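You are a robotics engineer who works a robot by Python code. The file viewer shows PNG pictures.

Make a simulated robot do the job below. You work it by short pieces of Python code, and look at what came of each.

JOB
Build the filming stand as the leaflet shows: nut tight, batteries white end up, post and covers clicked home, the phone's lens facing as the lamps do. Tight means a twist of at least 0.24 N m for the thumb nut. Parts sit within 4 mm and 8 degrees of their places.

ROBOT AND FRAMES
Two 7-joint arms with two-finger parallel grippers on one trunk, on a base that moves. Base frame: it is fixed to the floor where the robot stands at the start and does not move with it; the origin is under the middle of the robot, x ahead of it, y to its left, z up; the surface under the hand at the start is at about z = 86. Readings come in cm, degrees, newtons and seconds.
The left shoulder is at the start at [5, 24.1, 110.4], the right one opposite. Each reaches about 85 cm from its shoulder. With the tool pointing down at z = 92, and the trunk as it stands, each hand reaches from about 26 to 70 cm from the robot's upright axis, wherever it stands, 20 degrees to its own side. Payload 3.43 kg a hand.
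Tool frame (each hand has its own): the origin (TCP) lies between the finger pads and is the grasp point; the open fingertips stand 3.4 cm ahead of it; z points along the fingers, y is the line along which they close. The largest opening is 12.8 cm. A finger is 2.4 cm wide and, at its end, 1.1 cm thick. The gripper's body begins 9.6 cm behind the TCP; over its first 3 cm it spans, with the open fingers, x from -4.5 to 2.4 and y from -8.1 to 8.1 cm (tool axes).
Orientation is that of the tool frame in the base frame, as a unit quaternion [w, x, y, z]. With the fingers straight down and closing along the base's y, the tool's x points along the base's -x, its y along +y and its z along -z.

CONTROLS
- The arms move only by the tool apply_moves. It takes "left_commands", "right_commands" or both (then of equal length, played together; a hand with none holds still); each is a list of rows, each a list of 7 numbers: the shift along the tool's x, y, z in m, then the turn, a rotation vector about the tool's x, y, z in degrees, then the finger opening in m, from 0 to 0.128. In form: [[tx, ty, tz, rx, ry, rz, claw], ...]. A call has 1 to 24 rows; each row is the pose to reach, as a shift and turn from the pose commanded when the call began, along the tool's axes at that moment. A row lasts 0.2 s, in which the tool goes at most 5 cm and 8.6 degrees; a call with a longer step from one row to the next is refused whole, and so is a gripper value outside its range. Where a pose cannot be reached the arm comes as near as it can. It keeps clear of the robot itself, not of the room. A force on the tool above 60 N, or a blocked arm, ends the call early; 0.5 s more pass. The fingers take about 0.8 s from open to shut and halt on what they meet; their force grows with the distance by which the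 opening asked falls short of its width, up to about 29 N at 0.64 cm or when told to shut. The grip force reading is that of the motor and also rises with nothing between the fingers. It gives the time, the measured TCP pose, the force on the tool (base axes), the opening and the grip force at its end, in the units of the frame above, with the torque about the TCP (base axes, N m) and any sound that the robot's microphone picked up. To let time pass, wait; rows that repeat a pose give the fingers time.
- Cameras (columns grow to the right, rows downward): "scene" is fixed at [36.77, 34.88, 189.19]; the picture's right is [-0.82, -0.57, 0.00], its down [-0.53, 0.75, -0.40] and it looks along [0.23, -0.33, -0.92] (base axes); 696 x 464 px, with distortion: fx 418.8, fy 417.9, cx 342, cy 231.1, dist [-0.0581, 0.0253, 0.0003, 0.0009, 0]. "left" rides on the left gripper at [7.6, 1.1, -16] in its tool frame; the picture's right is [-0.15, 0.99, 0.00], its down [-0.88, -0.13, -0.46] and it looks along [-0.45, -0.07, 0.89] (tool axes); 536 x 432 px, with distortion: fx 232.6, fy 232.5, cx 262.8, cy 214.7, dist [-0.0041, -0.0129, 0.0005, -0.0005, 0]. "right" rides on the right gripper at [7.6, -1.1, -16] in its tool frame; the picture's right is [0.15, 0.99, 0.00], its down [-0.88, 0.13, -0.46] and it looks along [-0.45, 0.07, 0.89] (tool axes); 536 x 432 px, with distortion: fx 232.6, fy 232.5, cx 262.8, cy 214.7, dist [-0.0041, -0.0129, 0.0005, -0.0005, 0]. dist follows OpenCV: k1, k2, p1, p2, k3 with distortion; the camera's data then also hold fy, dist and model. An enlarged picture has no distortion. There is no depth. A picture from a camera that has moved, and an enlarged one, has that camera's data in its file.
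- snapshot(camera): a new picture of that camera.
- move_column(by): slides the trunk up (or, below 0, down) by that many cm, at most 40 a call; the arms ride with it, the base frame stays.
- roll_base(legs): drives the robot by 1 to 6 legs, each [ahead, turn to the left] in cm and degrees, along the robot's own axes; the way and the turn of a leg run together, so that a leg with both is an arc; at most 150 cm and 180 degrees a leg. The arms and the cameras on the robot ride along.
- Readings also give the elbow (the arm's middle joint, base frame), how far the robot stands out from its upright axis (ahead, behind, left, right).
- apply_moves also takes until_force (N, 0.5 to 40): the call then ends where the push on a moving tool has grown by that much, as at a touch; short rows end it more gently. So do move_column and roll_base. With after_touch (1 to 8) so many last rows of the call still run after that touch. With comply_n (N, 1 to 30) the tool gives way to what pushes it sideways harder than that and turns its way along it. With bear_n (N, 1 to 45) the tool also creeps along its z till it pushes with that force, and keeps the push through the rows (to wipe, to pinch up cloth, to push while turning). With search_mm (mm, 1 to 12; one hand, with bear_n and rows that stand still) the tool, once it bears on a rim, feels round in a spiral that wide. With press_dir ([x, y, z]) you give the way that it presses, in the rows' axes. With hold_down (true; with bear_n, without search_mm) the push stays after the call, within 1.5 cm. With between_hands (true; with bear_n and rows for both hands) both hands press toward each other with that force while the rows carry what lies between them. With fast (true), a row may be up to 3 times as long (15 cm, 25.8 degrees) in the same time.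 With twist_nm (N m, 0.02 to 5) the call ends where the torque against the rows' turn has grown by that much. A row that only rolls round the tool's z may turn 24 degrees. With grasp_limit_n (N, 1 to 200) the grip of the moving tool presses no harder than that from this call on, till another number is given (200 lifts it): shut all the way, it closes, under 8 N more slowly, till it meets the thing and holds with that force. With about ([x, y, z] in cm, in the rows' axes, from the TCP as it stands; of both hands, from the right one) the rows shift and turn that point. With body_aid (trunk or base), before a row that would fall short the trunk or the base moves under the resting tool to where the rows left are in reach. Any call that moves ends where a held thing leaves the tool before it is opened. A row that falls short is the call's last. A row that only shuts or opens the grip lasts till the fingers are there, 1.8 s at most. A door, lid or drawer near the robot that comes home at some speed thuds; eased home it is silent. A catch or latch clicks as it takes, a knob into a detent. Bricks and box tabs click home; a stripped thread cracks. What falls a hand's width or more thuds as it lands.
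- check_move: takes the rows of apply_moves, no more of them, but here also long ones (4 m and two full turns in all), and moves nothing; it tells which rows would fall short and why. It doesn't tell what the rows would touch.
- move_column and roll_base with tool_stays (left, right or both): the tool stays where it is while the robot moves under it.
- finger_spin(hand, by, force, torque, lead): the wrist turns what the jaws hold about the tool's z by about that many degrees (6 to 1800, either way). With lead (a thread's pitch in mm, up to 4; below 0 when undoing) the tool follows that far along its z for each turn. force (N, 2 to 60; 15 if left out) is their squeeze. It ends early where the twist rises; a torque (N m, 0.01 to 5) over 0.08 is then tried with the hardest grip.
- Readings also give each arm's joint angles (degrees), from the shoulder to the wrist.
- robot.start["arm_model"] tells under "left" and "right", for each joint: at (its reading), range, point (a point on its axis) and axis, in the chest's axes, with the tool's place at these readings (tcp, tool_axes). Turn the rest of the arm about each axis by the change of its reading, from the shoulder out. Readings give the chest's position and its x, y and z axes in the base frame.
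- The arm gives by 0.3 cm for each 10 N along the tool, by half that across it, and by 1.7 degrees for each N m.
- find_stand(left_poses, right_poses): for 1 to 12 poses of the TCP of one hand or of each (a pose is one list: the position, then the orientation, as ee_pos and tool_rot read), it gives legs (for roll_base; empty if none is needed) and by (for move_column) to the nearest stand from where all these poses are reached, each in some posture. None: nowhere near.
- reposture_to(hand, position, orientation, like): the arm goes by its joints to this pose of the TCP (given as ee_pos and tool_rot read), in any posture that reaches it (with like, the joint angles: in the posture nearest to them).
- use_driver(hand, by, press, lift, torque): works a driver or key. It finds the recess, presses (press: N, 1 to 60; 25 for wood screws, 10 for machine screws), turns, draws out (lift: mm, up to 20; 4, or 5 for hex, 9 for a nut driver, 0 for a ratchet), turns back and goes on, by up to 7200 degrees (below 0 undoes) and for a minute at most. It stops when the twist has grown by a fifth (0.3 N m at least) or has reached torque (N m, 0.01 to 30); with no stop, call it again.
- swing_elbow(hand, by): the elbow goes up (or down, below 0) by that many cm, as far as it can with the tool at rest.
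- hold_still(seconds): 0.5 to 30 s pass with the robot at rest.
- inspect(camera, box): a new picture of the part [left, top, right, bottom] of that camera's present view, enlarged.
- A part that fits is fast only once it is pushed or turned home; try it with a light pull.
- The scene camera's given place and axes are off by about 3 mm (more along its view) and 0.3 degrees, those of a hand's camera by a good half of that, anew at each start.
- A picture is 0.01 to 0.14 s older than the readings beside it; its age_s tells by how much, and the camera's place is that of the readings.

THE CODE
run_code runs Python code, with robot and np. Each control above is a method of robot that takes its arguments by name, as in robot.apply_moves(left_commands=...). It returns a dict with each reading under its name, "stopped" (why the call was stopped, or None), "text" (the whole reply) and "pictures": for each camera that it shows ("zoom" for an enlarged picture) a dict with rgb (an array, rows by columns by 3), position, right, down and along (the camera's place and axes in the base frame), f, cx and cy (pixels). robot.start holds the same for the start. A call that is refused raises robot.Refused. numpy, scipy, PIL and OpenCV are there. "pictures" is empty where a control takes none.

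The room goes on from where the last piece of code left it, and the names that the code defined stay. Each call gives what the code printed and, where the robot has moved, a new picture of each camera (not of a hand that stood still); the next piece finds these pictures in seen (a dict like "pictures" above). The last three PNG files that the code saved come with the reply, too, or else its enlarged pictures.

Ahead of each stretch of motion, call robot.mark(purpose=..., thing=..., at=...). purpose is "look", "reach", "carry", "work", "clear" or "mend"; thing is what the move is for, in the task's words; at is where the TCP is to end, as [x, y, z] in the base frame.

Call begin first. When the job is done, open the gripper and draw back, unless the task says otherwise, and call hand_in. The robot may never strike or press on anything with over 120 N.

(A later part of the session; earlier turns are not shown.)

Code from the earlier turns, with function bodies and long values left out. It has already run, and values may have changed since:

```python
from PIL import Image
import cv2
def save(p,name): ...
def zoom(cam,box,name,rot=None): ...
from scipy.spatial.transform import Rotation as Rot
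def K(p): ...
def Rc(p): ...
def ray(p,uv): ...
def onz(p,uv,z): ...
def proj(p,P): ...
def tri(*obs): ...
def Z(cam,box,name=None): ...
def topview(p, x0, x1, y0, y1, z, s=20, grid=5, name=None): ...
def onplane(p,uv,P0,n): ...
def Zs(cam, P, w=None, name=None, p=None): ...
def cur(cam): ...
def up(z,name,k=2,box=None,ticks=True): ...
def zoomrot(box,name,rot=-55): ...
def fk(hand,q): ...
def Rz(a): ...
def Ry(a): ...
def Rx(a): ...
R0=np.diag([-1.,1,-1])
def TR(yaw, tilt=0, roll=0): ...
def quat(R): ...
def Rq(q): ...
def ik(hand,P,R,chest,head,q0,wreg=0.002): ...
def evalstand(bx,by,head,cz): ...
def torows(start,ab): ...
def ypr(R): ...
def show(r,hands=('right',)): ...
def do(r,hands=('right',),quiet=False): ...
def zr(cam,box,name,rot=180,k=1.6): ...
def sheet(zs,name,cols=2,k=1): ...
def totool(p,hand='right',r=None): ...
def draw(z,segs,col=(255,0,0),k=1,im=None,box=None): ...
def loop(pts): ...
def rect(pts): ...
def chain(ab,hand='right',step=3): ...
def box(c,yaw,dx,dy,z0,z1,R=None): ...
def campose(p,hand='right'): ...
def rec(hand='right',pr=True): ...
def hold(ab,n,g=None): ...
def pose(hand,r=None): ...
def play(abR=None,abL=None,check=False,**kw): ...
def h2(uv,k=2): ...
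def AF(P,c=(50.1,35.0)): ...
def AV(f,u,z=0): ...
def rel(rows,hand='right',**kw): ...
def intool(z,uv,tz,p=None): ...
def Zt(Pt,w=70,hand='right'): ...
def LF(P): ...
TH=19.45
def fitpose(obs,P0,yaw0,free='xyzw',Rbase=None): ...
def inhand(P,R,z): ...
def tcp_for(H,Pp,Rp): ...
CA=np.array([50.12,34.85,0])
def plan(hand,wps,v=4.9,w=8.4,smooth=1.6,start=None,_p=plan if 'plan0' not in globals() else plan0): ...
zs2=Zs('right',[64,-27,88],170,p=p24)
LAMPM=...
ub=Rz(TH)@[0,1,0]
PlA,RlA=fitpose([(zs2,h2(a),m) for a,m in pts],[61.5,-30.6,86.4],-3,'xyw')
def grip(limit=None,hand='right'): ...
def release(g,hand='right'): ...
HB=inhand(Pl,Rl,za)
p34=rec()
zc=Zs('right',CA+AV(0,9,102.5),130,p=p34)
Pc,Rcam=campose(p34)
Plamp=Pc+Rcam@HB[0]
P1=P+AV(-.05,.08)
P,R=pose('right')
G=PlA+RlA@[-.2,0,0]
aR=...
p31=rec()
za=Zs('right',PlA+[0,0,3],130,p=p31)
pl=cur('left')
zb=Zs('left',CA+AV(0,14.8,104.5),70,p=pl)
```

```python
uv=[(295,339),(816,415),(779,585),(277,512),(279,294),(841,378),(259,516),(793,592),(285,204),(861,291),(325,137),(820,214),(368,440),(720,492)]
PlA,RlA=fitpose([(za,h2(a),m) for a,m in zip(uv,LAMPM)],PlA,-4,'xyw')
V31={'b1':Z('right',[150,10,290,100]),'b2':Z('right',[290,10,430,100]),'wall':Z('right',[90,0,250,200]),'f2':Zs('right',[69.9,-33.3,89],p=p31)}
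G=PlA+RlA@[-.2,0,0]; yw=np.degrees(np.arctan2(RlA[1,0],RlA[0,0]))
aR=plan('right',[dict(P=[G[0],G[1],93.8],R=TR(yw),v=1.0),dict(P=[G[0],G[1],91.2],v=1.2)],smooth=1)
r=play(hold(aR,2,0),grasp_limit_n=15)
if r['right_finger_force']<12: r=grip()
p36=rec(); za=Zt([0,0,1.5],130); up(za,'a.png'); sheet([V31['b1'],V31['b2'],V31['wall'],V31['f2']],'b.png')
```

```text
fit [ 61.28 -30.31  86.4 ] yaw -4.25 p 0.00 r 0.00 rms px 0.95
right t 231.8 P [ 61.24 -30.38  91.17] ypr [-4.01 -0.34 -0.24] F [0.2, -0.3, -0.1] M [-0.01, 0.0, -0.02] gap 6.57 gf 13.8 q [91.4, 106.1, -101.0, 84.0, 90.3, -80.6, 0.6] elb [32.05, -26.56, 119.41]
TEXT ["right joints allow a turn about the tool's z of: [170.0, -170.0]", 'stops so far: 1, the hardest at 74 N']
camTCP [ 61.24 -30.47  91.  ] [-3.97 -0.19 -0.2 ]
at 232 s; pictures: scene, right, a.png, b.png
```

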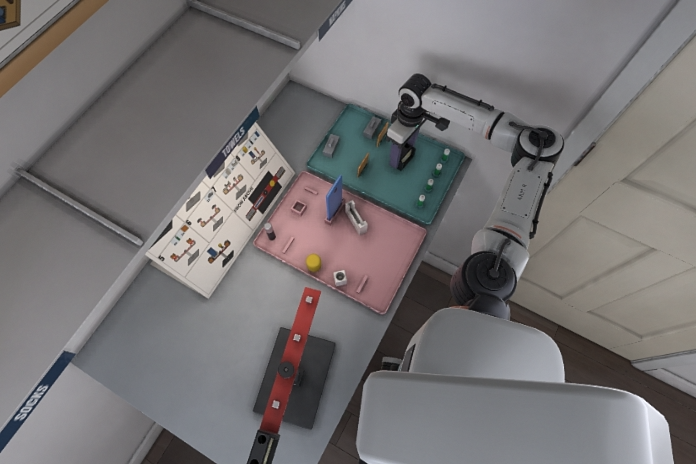

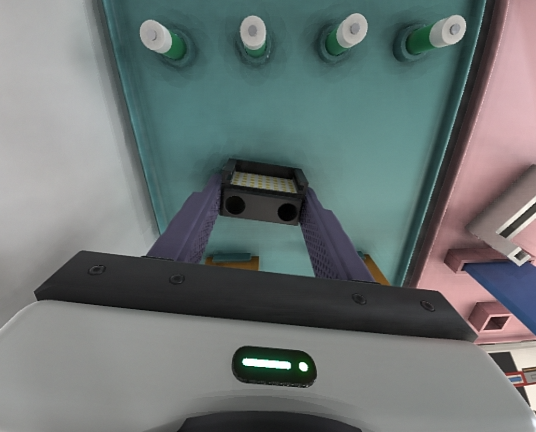

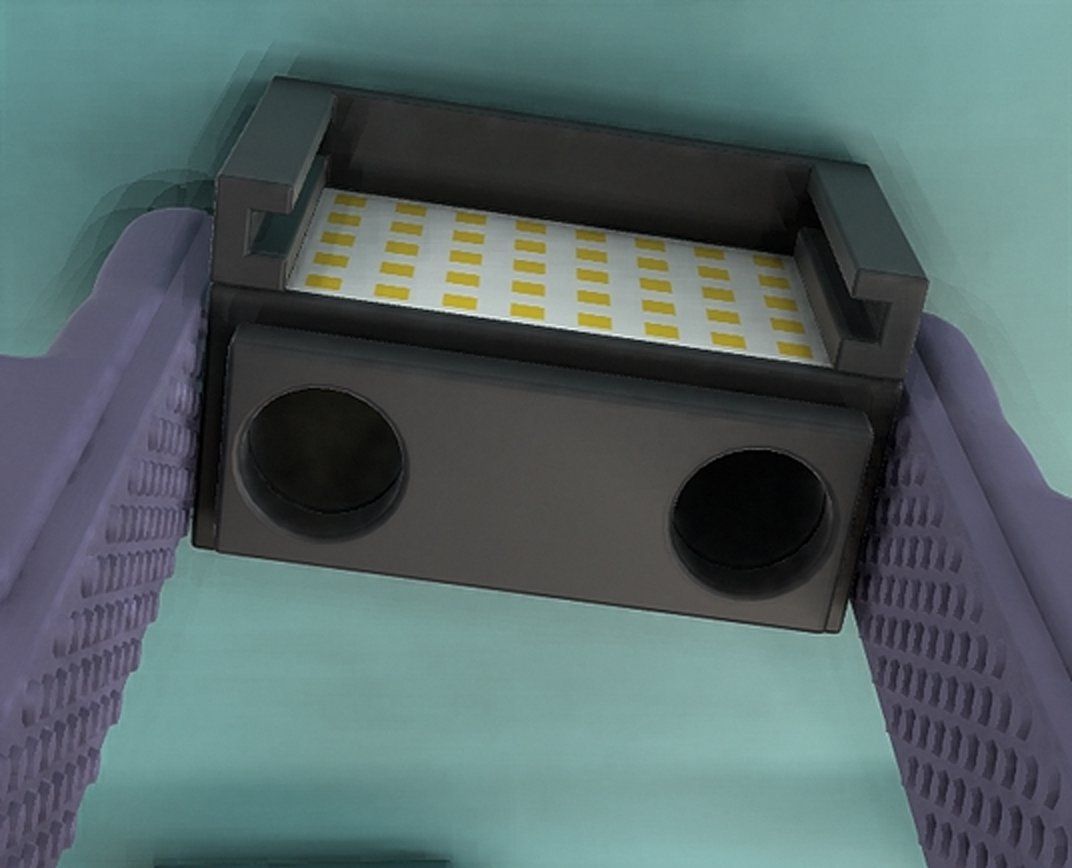

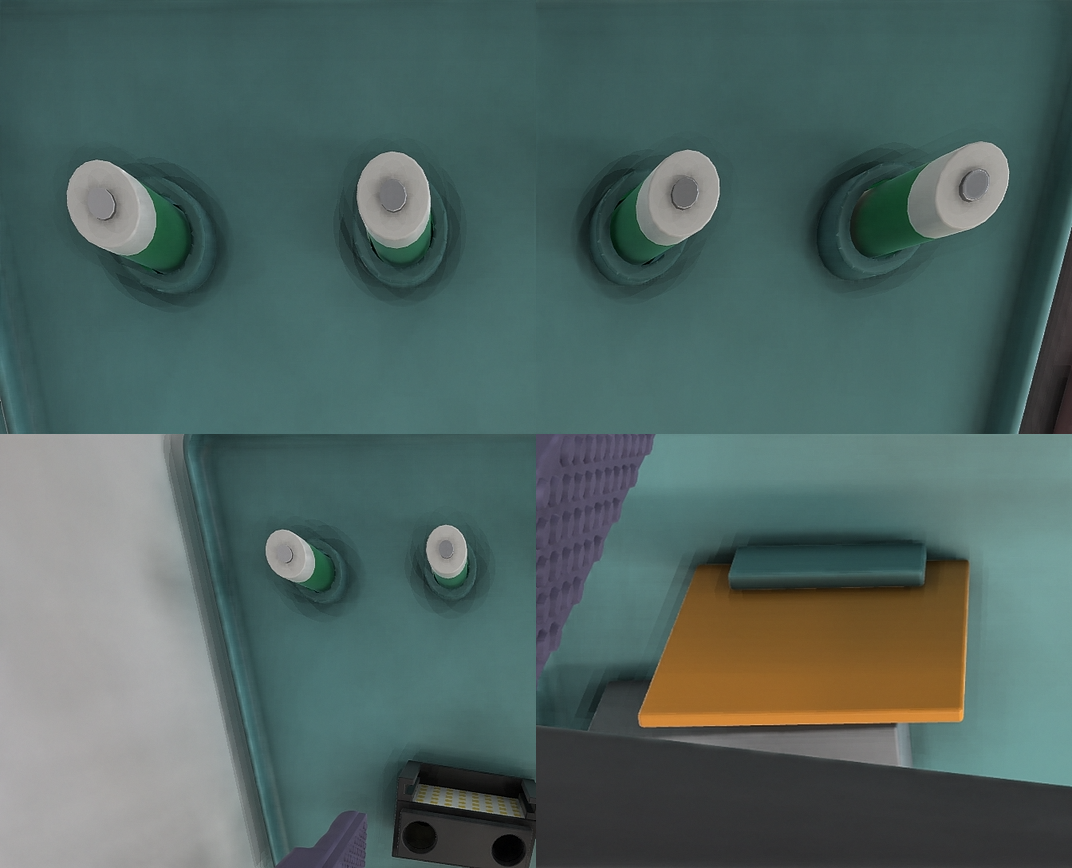

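```python
V36={'b1':Z('right',[125,0,285,90]),'b2':Z('right',[315,0,475,90])}
uv=[(230,339),(874,433),(826,632),(215,550),(212,283),(903,381),(192,546),(840,632),(218,177),(929,281),(274,76),(867,165),(320,462),(753,524)]
Pl,Rl=fitpose([(za,h2(a),m) for a,m in zip(uv,LAMPM)],PlA,-4,'xyzwpr')
HB=inhand(Pl,Rl,za); print(HB[0].round(2),Rot.from_matrix(R0.T@HB[1]).as_euler('ZYX',degrees=True).round(2))
PR=np.array([50.1,35,0])+AV(0.0,-15.0,102.05)
Pg,Rg=tcp_for(HB,PR,Rz(TH)); print(Pg,ypr(Rg))
P,R=pose('right')
aR=plan('right',[dict(P=P+[0,0,2.5],v=1.5),dict(P=[60,-26,100],R=TR(-3),v=3.8),dict(P=[57,-4,108.5],R=TR(8),v=4.2),dict(P=Pg+[0,-3,4.2],R=Rg,v=4.2),dict(P=Pg+[0,0,3.6],v=2.5),dict(P=Pg+[0,0,1.7],v=.8)])
robot.mark(purpose='carry',thing='lamp housing',at=list(Pg))
r=play(aR); p37=rec()
za=Zt([0,0,1.5],130); up(za,'a.png')
pl=cur('left'); zb=Zs('left',CA+AV(0,-14.8,104.5),50,p=pl); up(zb,'b.png')
zc=Zs('right',CA+AV(0,-6,102.5),130,p=p37); up(zc,'c.png')
```

```text
fit [ 61.29 -30.48  86.28] yaw -4.20 p 0.70 r -0.17 rms px 0.64
[-0.07  0.01  4.73] [-0.23  0.52  0.03]
[ 54.99472743  20.80837715 106.77559693] [19.67965786  0.51627206 -0.03342732]
right t 236.1 P [ 54.7   20.87 108.4 ] ypr [19.7   0.66 -0.23] F [0.0, 0.9, -0.7] M [-0.02, 0.0, -0.02] gap 6.57 gf 14.6 q [102.1, 46.3, -79.8, 122.8, 106.8, -101.2, 77.8] elb [56.64, -8.34, 125.69]
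TEXT ["right joints allow a turn about the tool's z of: [100.0, -250.0]", 'stops so far: 1, the hardest at 74 N']
camTCP [ 54.86  20.82 108.44] [19.74  0.82 -0.25]
at 236 s; pictures: scene, right, a.png, b.png, c.png
```

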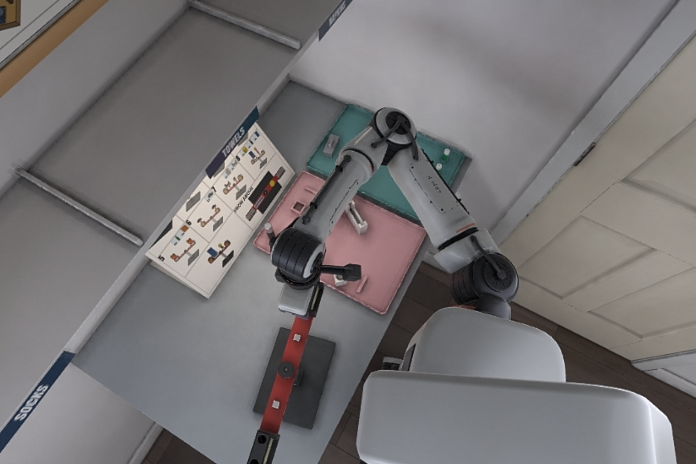

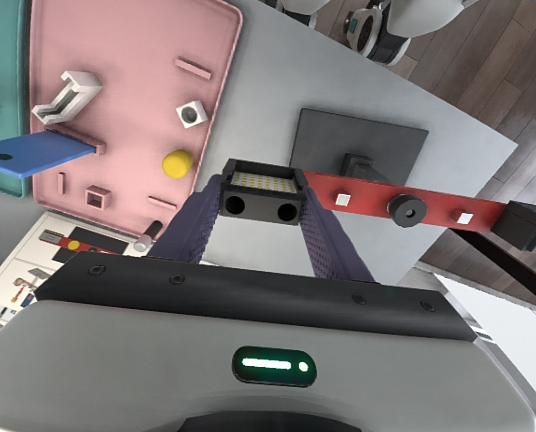

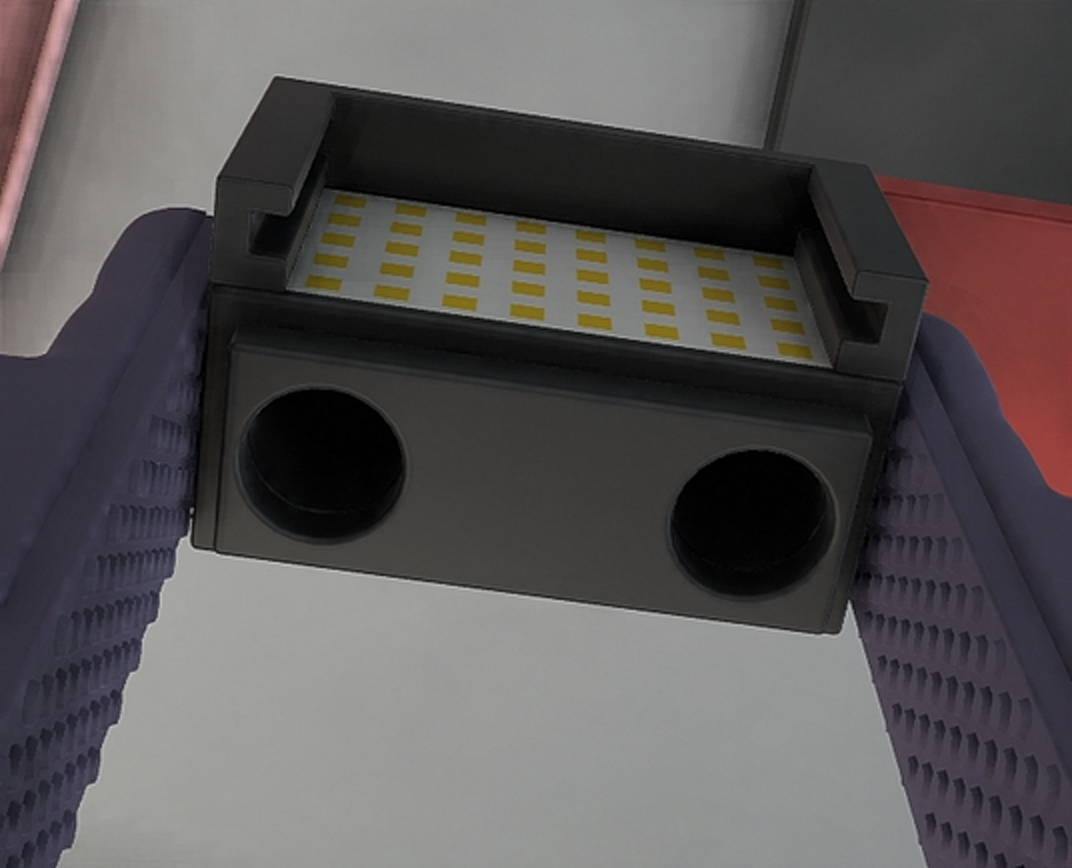

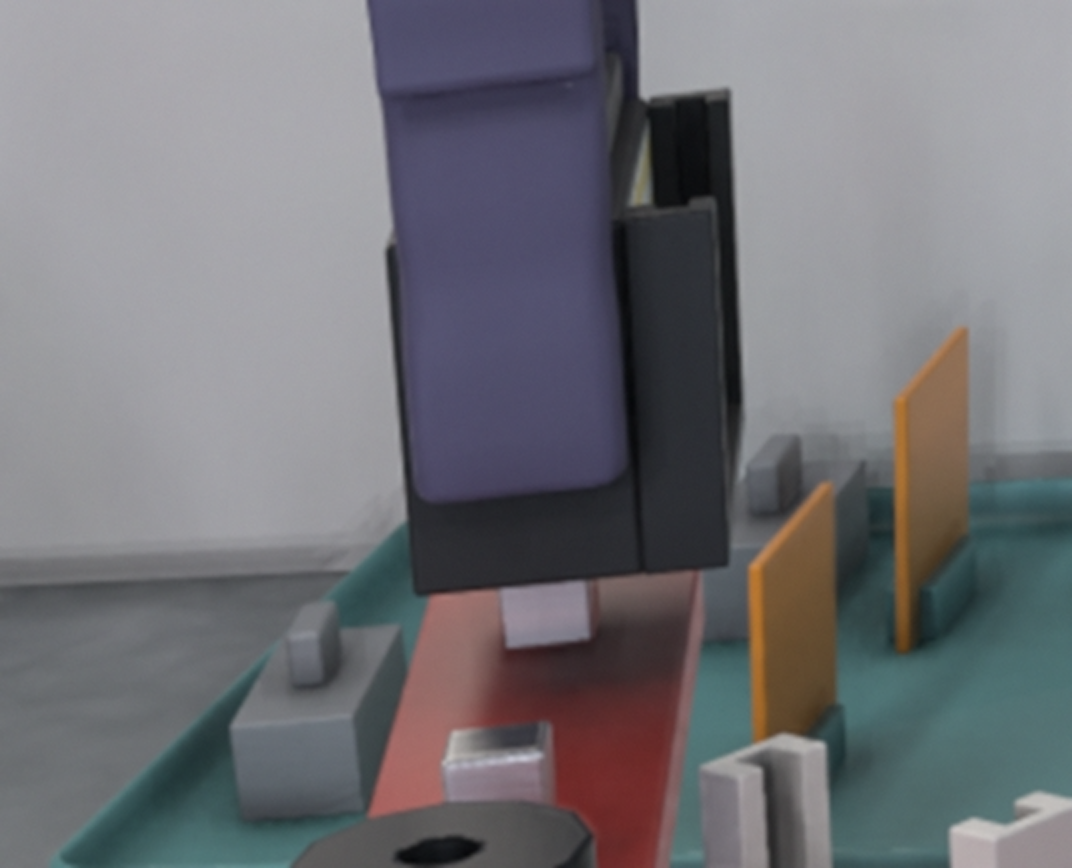

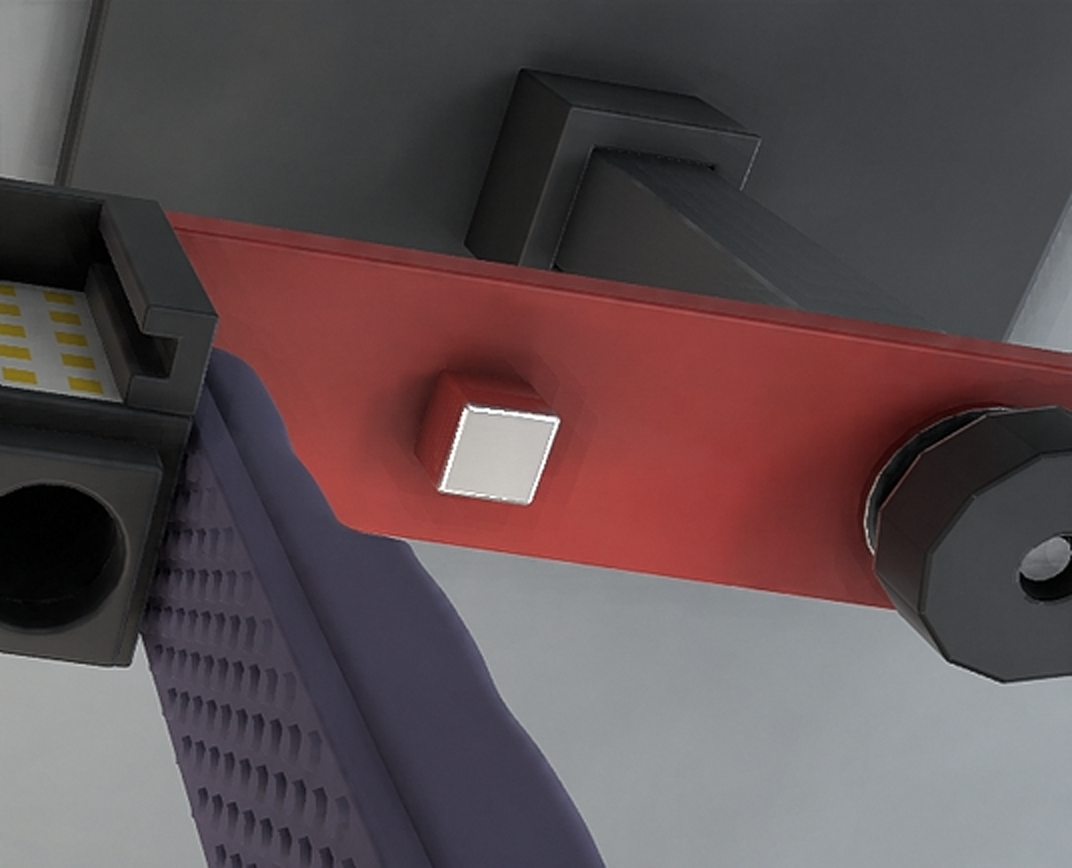

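```python
Pc,Rcam=campose(p37); Plamp=Pc+Rcam@HB[0]; print('lamp',AF(Plamp))
print('peg',AF(onz(zc,h2((499,455)),103.25)),AF(tri((zc,h2((499,455))),(zb,h2((498,742))))[0]),'stud',AF(onz(zc,h2((1046,558)),103.98)))
print('lamp corner tri',AF(tri((za,h2((867,165))),(zb,h2((729,567))))[0]),AF(Plamp+AV(-2.43,3.3)))
print('left peg',[AF(onplane(zb,h2(a),np.array([50.1,35,0])+AV(0,-14.3),ub)) for a in [(505,649),(593,642)]])
print('left lamp',[AF(onplane(zb,h2(a),Plamp+AV(0,3.3),ub)) for a in [(415,594),(642,574),(729,567)]])
```

```text
lamp [ -0.1  -14.96 103.71]
peg [  0.02  -6.83 103.25] [  0.01  -6.84 103.29] stud [  0.03  -0.27 103.98]
lamp corner tri [ -2.49 -11.69 103.59] [ -2.53 -11.66 103.71]
left peg [array([  0.56, -14.3 , 102.22]), array([ -0.56, -14.3 , 102.19])]
left lamp [array([  1.34, -11.66, 103.71]), array([ -1.42, -11.66, 103.64]), array([ -2.47, -11.66, 103.6 ])]
at 236 s; pictures: none, as the robot has not moved
```

```python
P,R=pose('right'); P1=P+AV(.07,-.07)
r=play(plan('right',[dict(P=P1+[0,0,-.2],t=1),dict(P=P1+[0,0,-2.05],v=.2)],smooth=1),until_force=6); p38=rec()
pl=cur('left'); zb=Zs('left',CA+AV(0,-14.8,104.5),50,p=pl); up(zb,'b.png')
```

```text
right t 237.7 P [ 55.    20.91 108.07] ypr [19.7   0.77 -0.25] F [0.8, -0.8, 1.0] M [-0.03, 0.03, -0.01] gap 6.57 gf 14.5 q [101.6, 46.5, -80.0, 122.7, 106.1, -101.1, 77.3] elb [56.43, -8.5, 125.51]
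STOPPED stopped in row 5 (right hand): the force on the tool changed by as much as was asked; the commanded pose now lies on the row's line, as far along as the tool got
TEXT ["right joints allow a turn about the tool's z of: [100.0, -250.0]", 'stops so far: 1, the hardest at 74 N', "stopped in row 5 (right hand): the force on the tool changed by as much as was asked; the commanded pose now lies on the row's line, as far along as the tool got"]
camTCP [ 55.05  20.73 108.1 ] [19.74  0.86 -0.34]
at 238 s; pictures: scene, right, b.png
```

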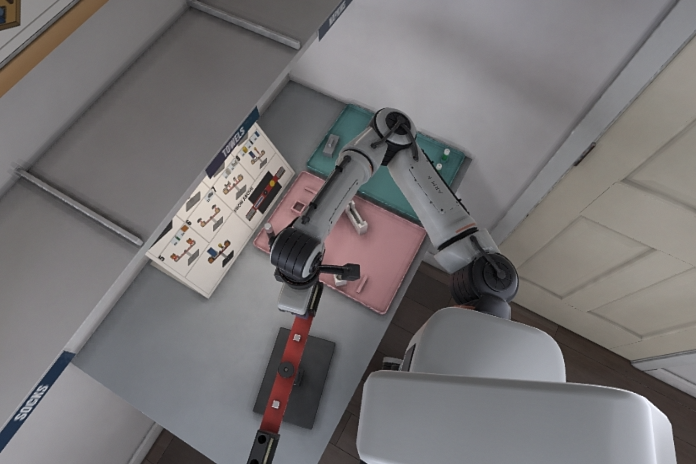

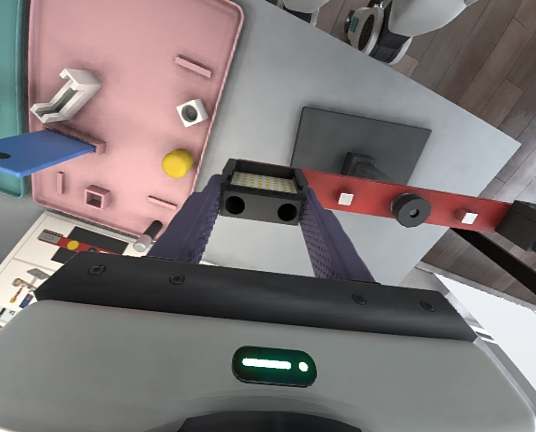

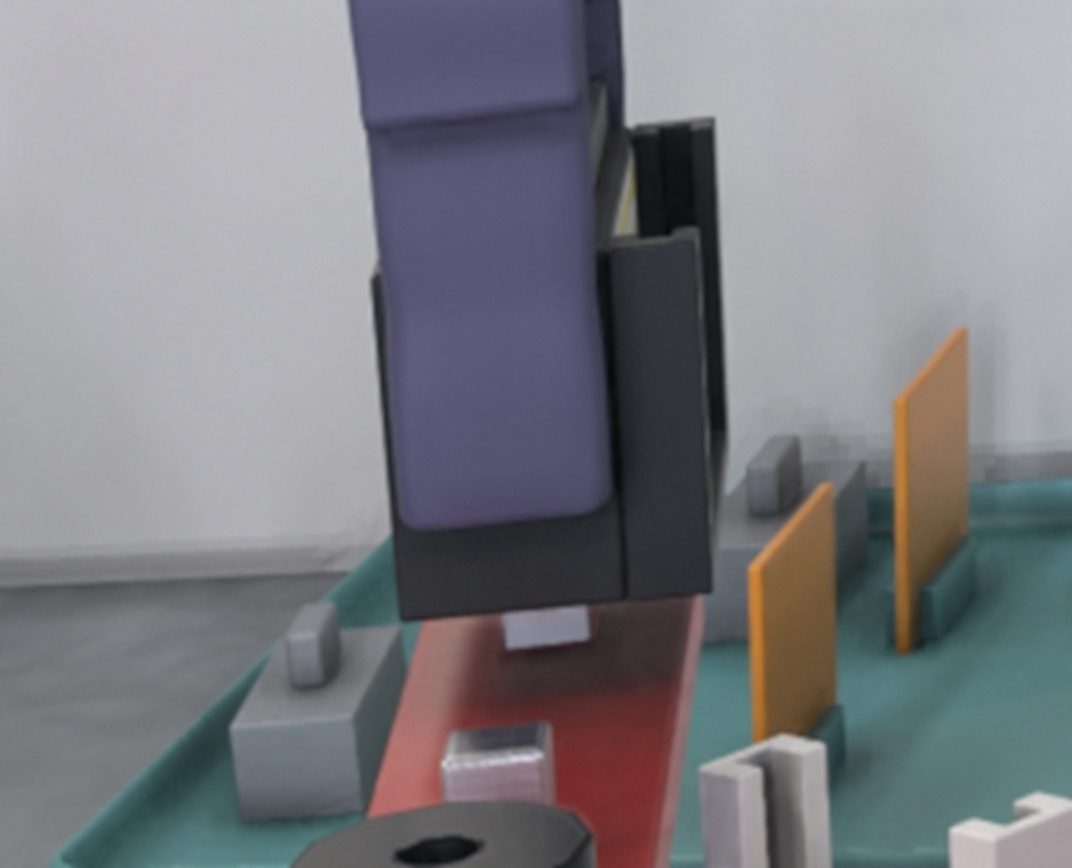

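```python
zc=Zs('right',CA+AV(0,-6,102.5),130,p=p38); up(zc,'c.png')
Pc,Rcam=campose(p38); Plamp=Pc+Rcam@HB[0]; print('lamp',AF(Plamp))
print('left lamp',[AF(onplane(zb,h2(a),Plamp+AV(0,3.3),ub)) for a in [(401,621),(626,601),(713,593)]])
def blob_center(z,uv0,thr=150,rad=45):
    g=np.asarray(z['rgb']).astype(float).min(2); m=(g>thr).astype(np.uint8)
    m=cv2.morphologyEx(m,cv2.MORPH_CLOSE,np.ones((5,5),np.uint8))
    n,lab,stt,cen=cv2.connectedComponentsWithStats(m); i=lab[int(uv0[1]),int(uv0[0])]
    return cen[i],stt[i]
c,stt=blob_center(zc,proj(zc,np.array([50.1,35,0])+AV(0,-6.85,103.25))[0],110); print(c*2,stt,AF(onz(zc,c,103.28)))
```

```text
lamp [  0.05 -15.12 103.38]
left lamp [array([  1.56, -11.82, 103.38]), array([ -1.19, -11.82, 103.31]), array([ -2.25, -11.82, 103.29])]
[496.17986577 449.11677852] [ 218  199   62   52 2235] [ -0.08  -6.91 103.28]
at 238 s; pictures: c.png
```

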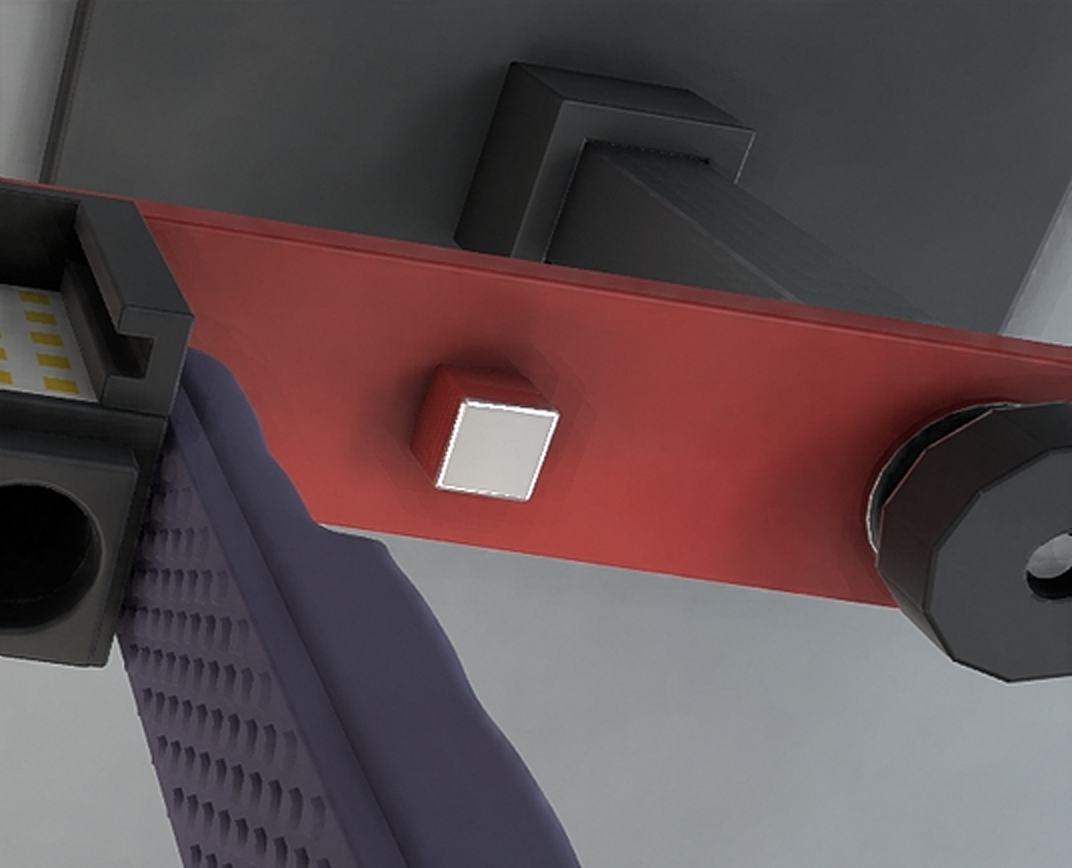

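```python
P,R=pose('right'); P1=P+AV(-.15,0.0)
r=play(plan('right',[dict(P=P1+[0,0,.1],t=1.5),dict(P=P1+[0,0,-1.7],v=.2)],smooth=1),until_force=6); p38=rec()
pl=cur('left'); zb=Zs('left',CA+AV(0,-14.8,104.5),50,p=pl); up(zb,'b.png')
```

```text
right t 240.5 P [ 54.87  20.71 106.87] ypr [19.59  0.66 -0.23] F [0.0, -0.2, 0.8] M [-0.01, -0.02, 0.01] gap 6.57 gf 13.8 q [100.2, 46.9, -80.6, 123.9, 104.5, -100.0, 77.7] elb [56.5, -8.49, 124.92]
STOPPED stopped in row 11 (right hand): the force on the tool changed by as much as was asked; the commanded pose now lies on the row's line, as far along as the tool got
TEXT ["right joints allow a turn about the tool's z of: [100.0, -250.0]", 'stops so far: 1, the hardest at 74 N', "stopped in row 11 (right hand): the force on the tool changed by as much as was asked; the commanded pose now lies on the row's line, as far along as the tool got"]
camTCP [ 55.02  20.76 106.89] [19.78  0.85 -0.26]
at 240 s; pictures: scene, right, b.png
```

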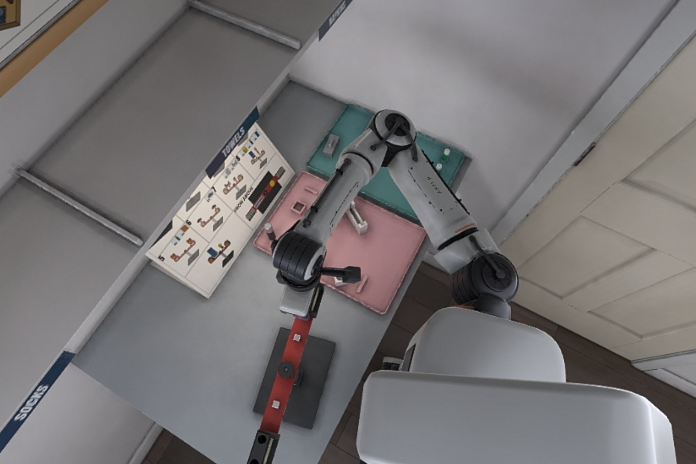

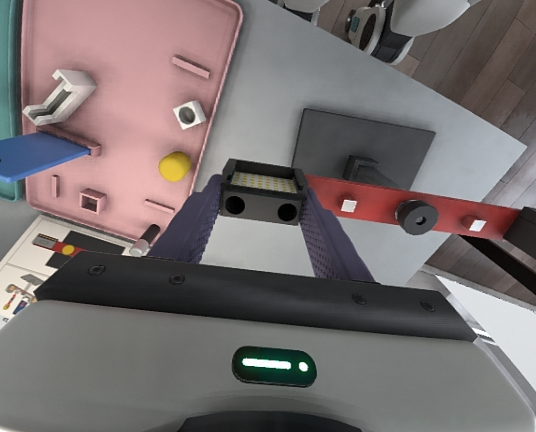

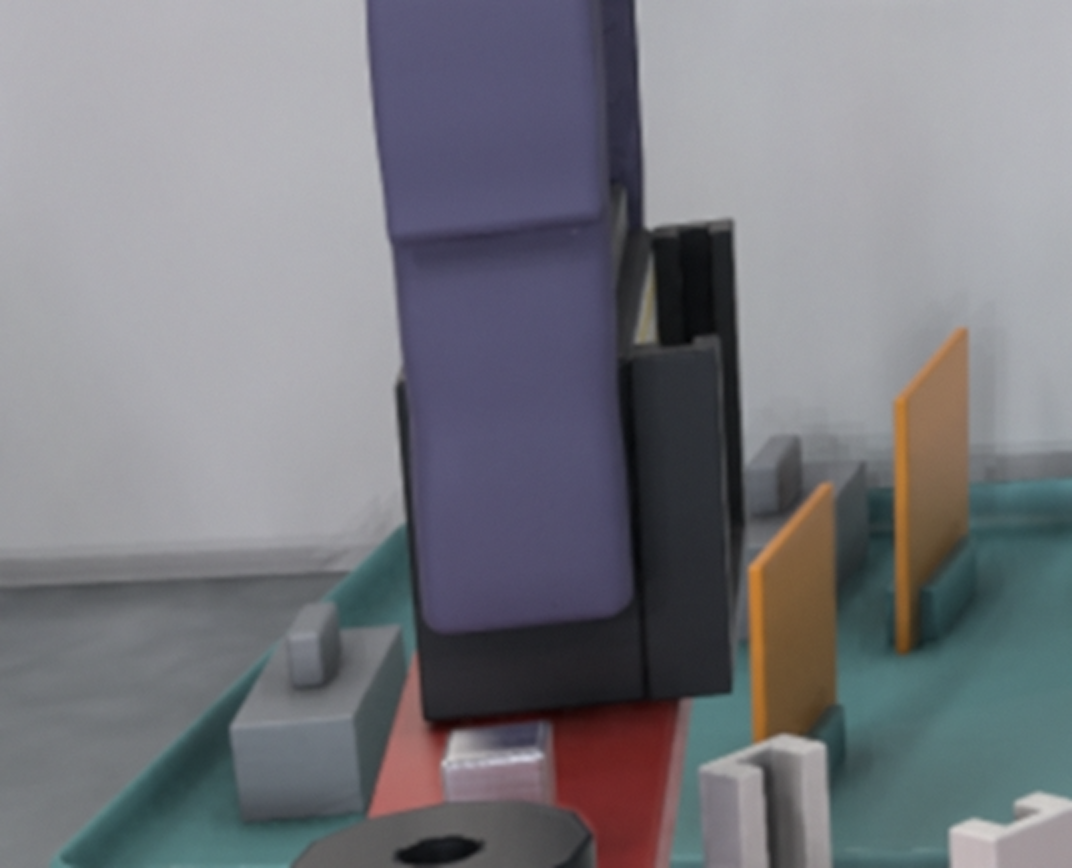

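```python
robot.mark(purpose='clear',thing='lamp housing',at=[54.9,20.75,112])
r=release(8.3); p39=rec()
pl=cur('left'); P,R=pose('right')
zb=Zs('left',P+[0,0,13],150,p=pl)
im=draw(zb,[(P+R@np.array([x,0,z0]),P+R@np.array([x,0,z1])) for x,z0,z1 in [(0,3.4,-30),(-4.5,-9,-30),(4.5,-9,-30)]]+[(P+R@np.array([-6,0,z]),P+R@np.array([10,0,z])) for z in (-9.6,-12.6,-16,-20,-23.6)],k=2); Image.fromarray(im).save('a.png')
w1=Z('scene',[380,95,480,175]); w1b=draw(w1,[([44.8,-42.9,86],[106.3,-35.7,86])]); Image.fromarray(w1b).save('b.png')
Image.fromarray(draw(V31['wall'],[([44.8,-42.9,86],[70,-39.95,86])],k=2)).save('c.png')
```

```text
right t 241.1 P [ 54.77  20.9  106.98] ypr [19.59  0.66 -0.23] F [0.2, -0.1, -0.1] M [-0.03, -0.01, -0.01] gap 8.3 gf 0.1 q [100.2, 46.7, -80.6, 123.9, 104.6, -100.0, 77.9] elb [56.49, -8.58, 125.06]
TEXT ["right joints allow a turn about the tool's z of: [100.0, -250.0]", 'stops so far: 1, the hardest at 74 N']
camTCP [ 54.87  20.88 106.89] [19.75  0.8  -0.23]
at 241 s; pictures: scene, right, a.png, b.png, c.png
```

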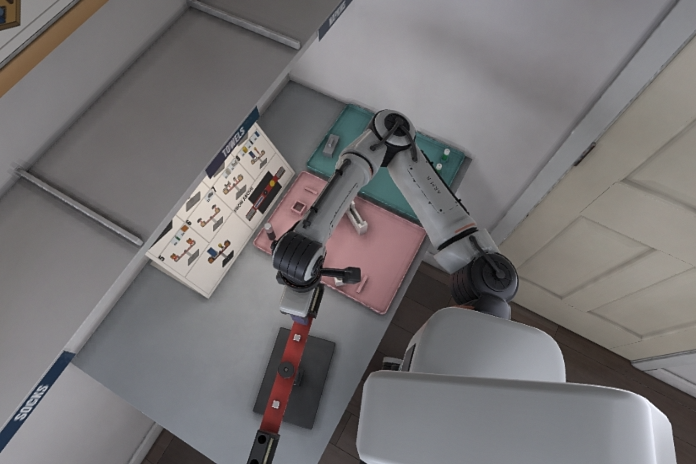

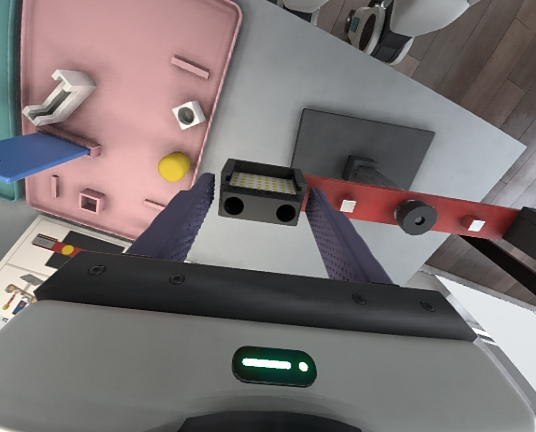

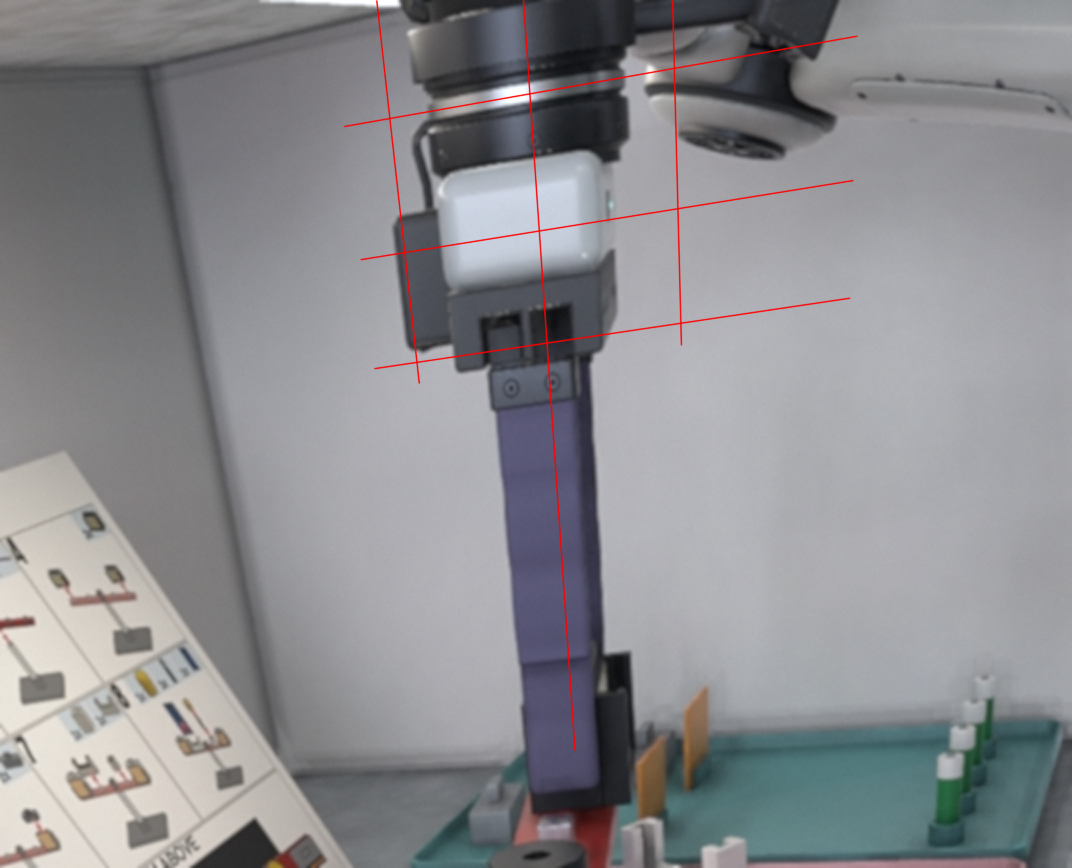

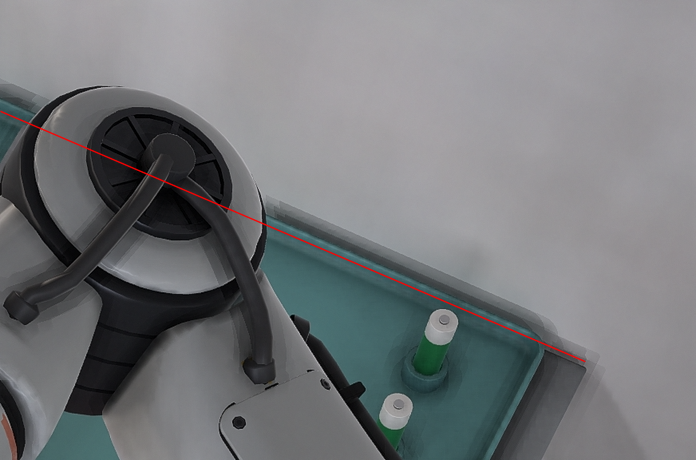

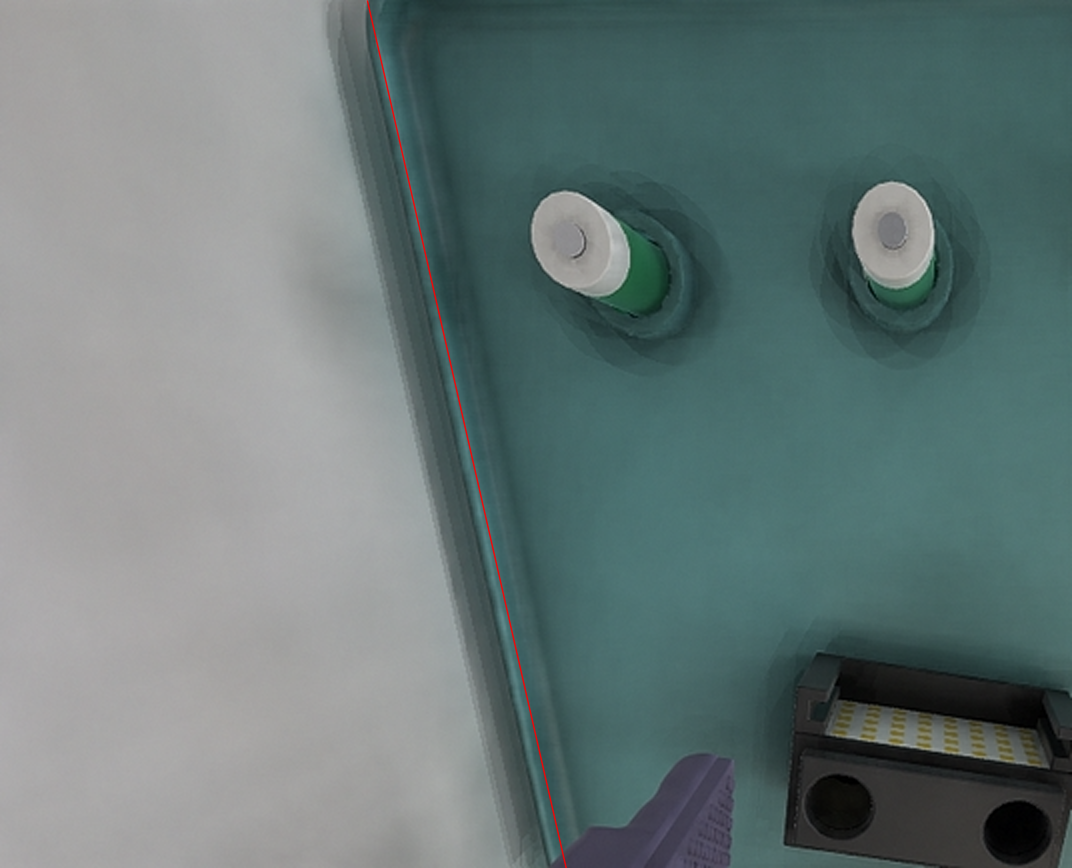

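```python
def settle(ab,n=2): return ab+[ab[-1]]*n
P,R=pose('right')
aR=plan('right',[dict(P=P+[0,0,5.2],v=3),dict(P=[58,0,110.5],R=TR(55),g=2.4),dict(P=[64.5,-16,105],R=TR(85)),dict(P=[68.5,-21.15,98.5],R=TR(96.3),v=4),dict(P=[68.5,-21.15,95.8],v=1.2)])
robot.mark(purpose='reach',thing='filter',at=[68.5,-21.15,93.85])
r=play(settle(aR)); p40=rec()
za=Zs('right',[68.5,-21.15,90.5],120,p=p40); up(za,'a.png')
pl=cur('left'); zb=Zs('left',[68.5,-21.15,90],40,p=pl); up(zb,'b.png')
```

```text
right t 244.7 P [ 68.29 -21.18  95.86] ypr [96.24 -0.08  0.09] F [-0.7, 0.2, -0.8] M [0.0, 0.0, 0.01] gap 2.43 gf 0.0 q [81.8, 93.7, -84.3, 86.1, 90.7, -87.6, -85.2] elb [38.29, -24.88, 120.8]
TEXT ["right joints allow a turn about the tool's z of: [250.0, -80.0]", 'stops so far: 1, the hardest at 74 N']
camTCP [ 68.37 -21.03  95.74] [96.2   0.08  0.03]
at 245 s; pictures: scene, right, a.png, b.png
```

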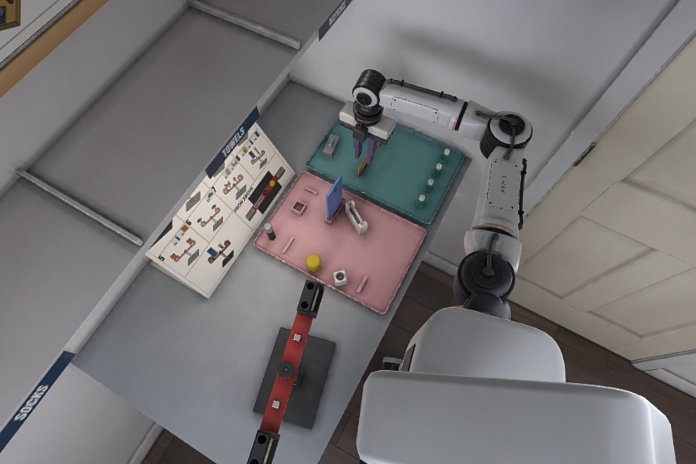

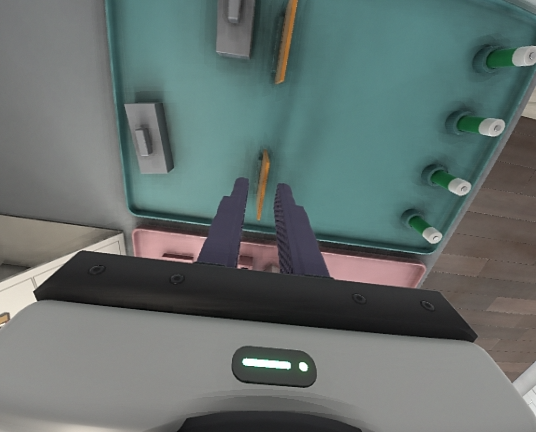

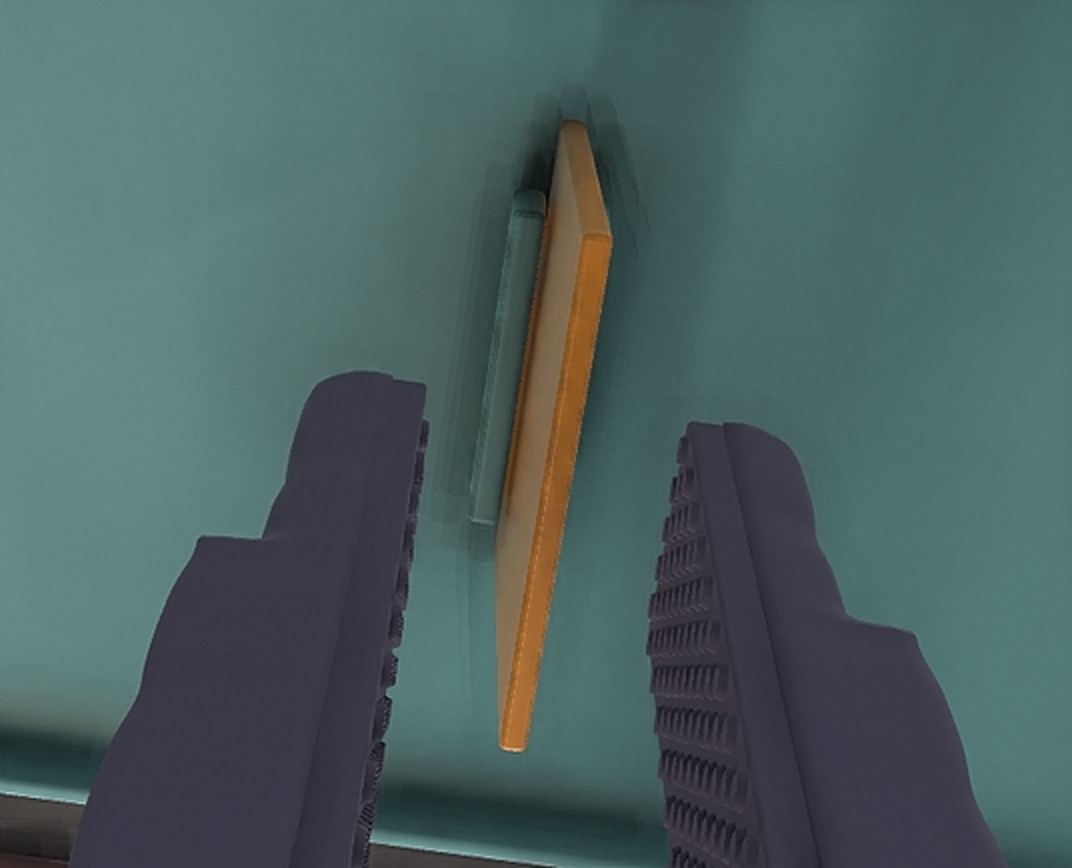

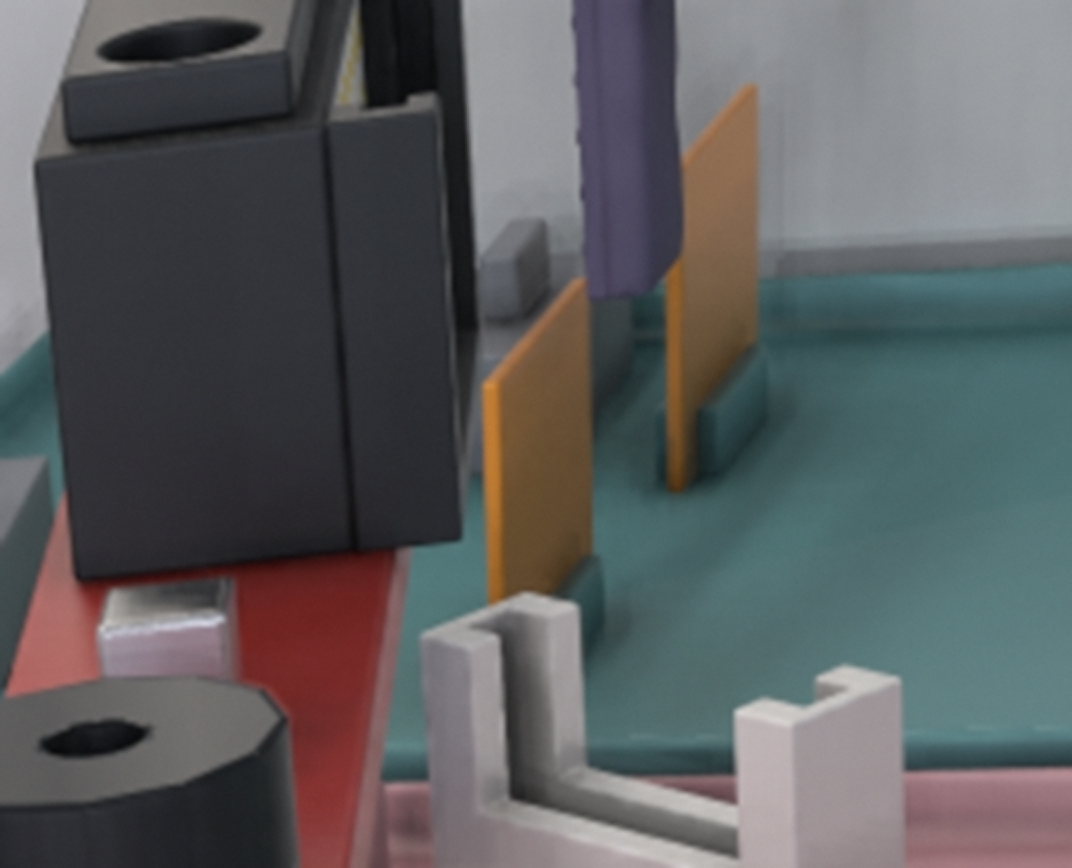

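```python
print('far top',tri((za,h2((512,750))),(zb,h2((490,383)))),'near top',tri((za,h2((597,236))),(zb,h2((583,279)))))
print('with p24',tri((za,h2((512,750))),(zs2,h2((829,733)))),tri((za,h2((597,236))),(zs2,h2((603,690)))))
for zt in (91.2,91.4):
    a=onz(za,h2((597,236)),zt); b=onz(za,h2((512,750)),zt); print(zt,a.round(2),b.round(2),((a+b)/2).round(2),np.linalg.norm(a-b).round(2),np.degrees(np.arctan2(*(b-a)[1::-1])).round(2))
print('bottom near',onz(za,h2((573,122)),86.4).round(2),'thick',np.linalg.norm(onz(za,h2((583,236)),91.3)-onz(za,h2((611,238)),91.3)))
V40={'cov1':Zs('right',[80.5,-22.3,88],p=p40),'cov2':Z('right',[190,0,310,90]),'b1':Z('right',[446,30,536,145]),'b2':Z('right',[390,150,490,250])}
sheet([V40[k] for k in ('cov1','cov2','b1','b2')],'a.png')
```

```text
far top (array([ 68.02, -17.96,  91.74]), [0.11, 0.11]) near top (array([ 68.58, -23.67,  91.74]), [0.09, 0.09])
with p24 (array([ 67.94, -18.12,  91.96]), [0.0, 0.0]) (array([ 68.5 , -23.75,  91.91]), [0.01, 0.01])
91.2 [ 68.45 -23.57  91.2 ] [ 67.85 -17.72  91.2 ] [ 68.15 -20.65  91.2 ] 5.88 95.83
91.4 [ 68.47 -23.62  91.4 ] [ 67.88 -17.83  91.4 ] [ 68.17 -20.72  91.4 ] 5.83 95.83
bottom near [ 68.67 -23.66  86.4 ] thick 0.27838667478264306
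at 245 s; pictures: a.png
```

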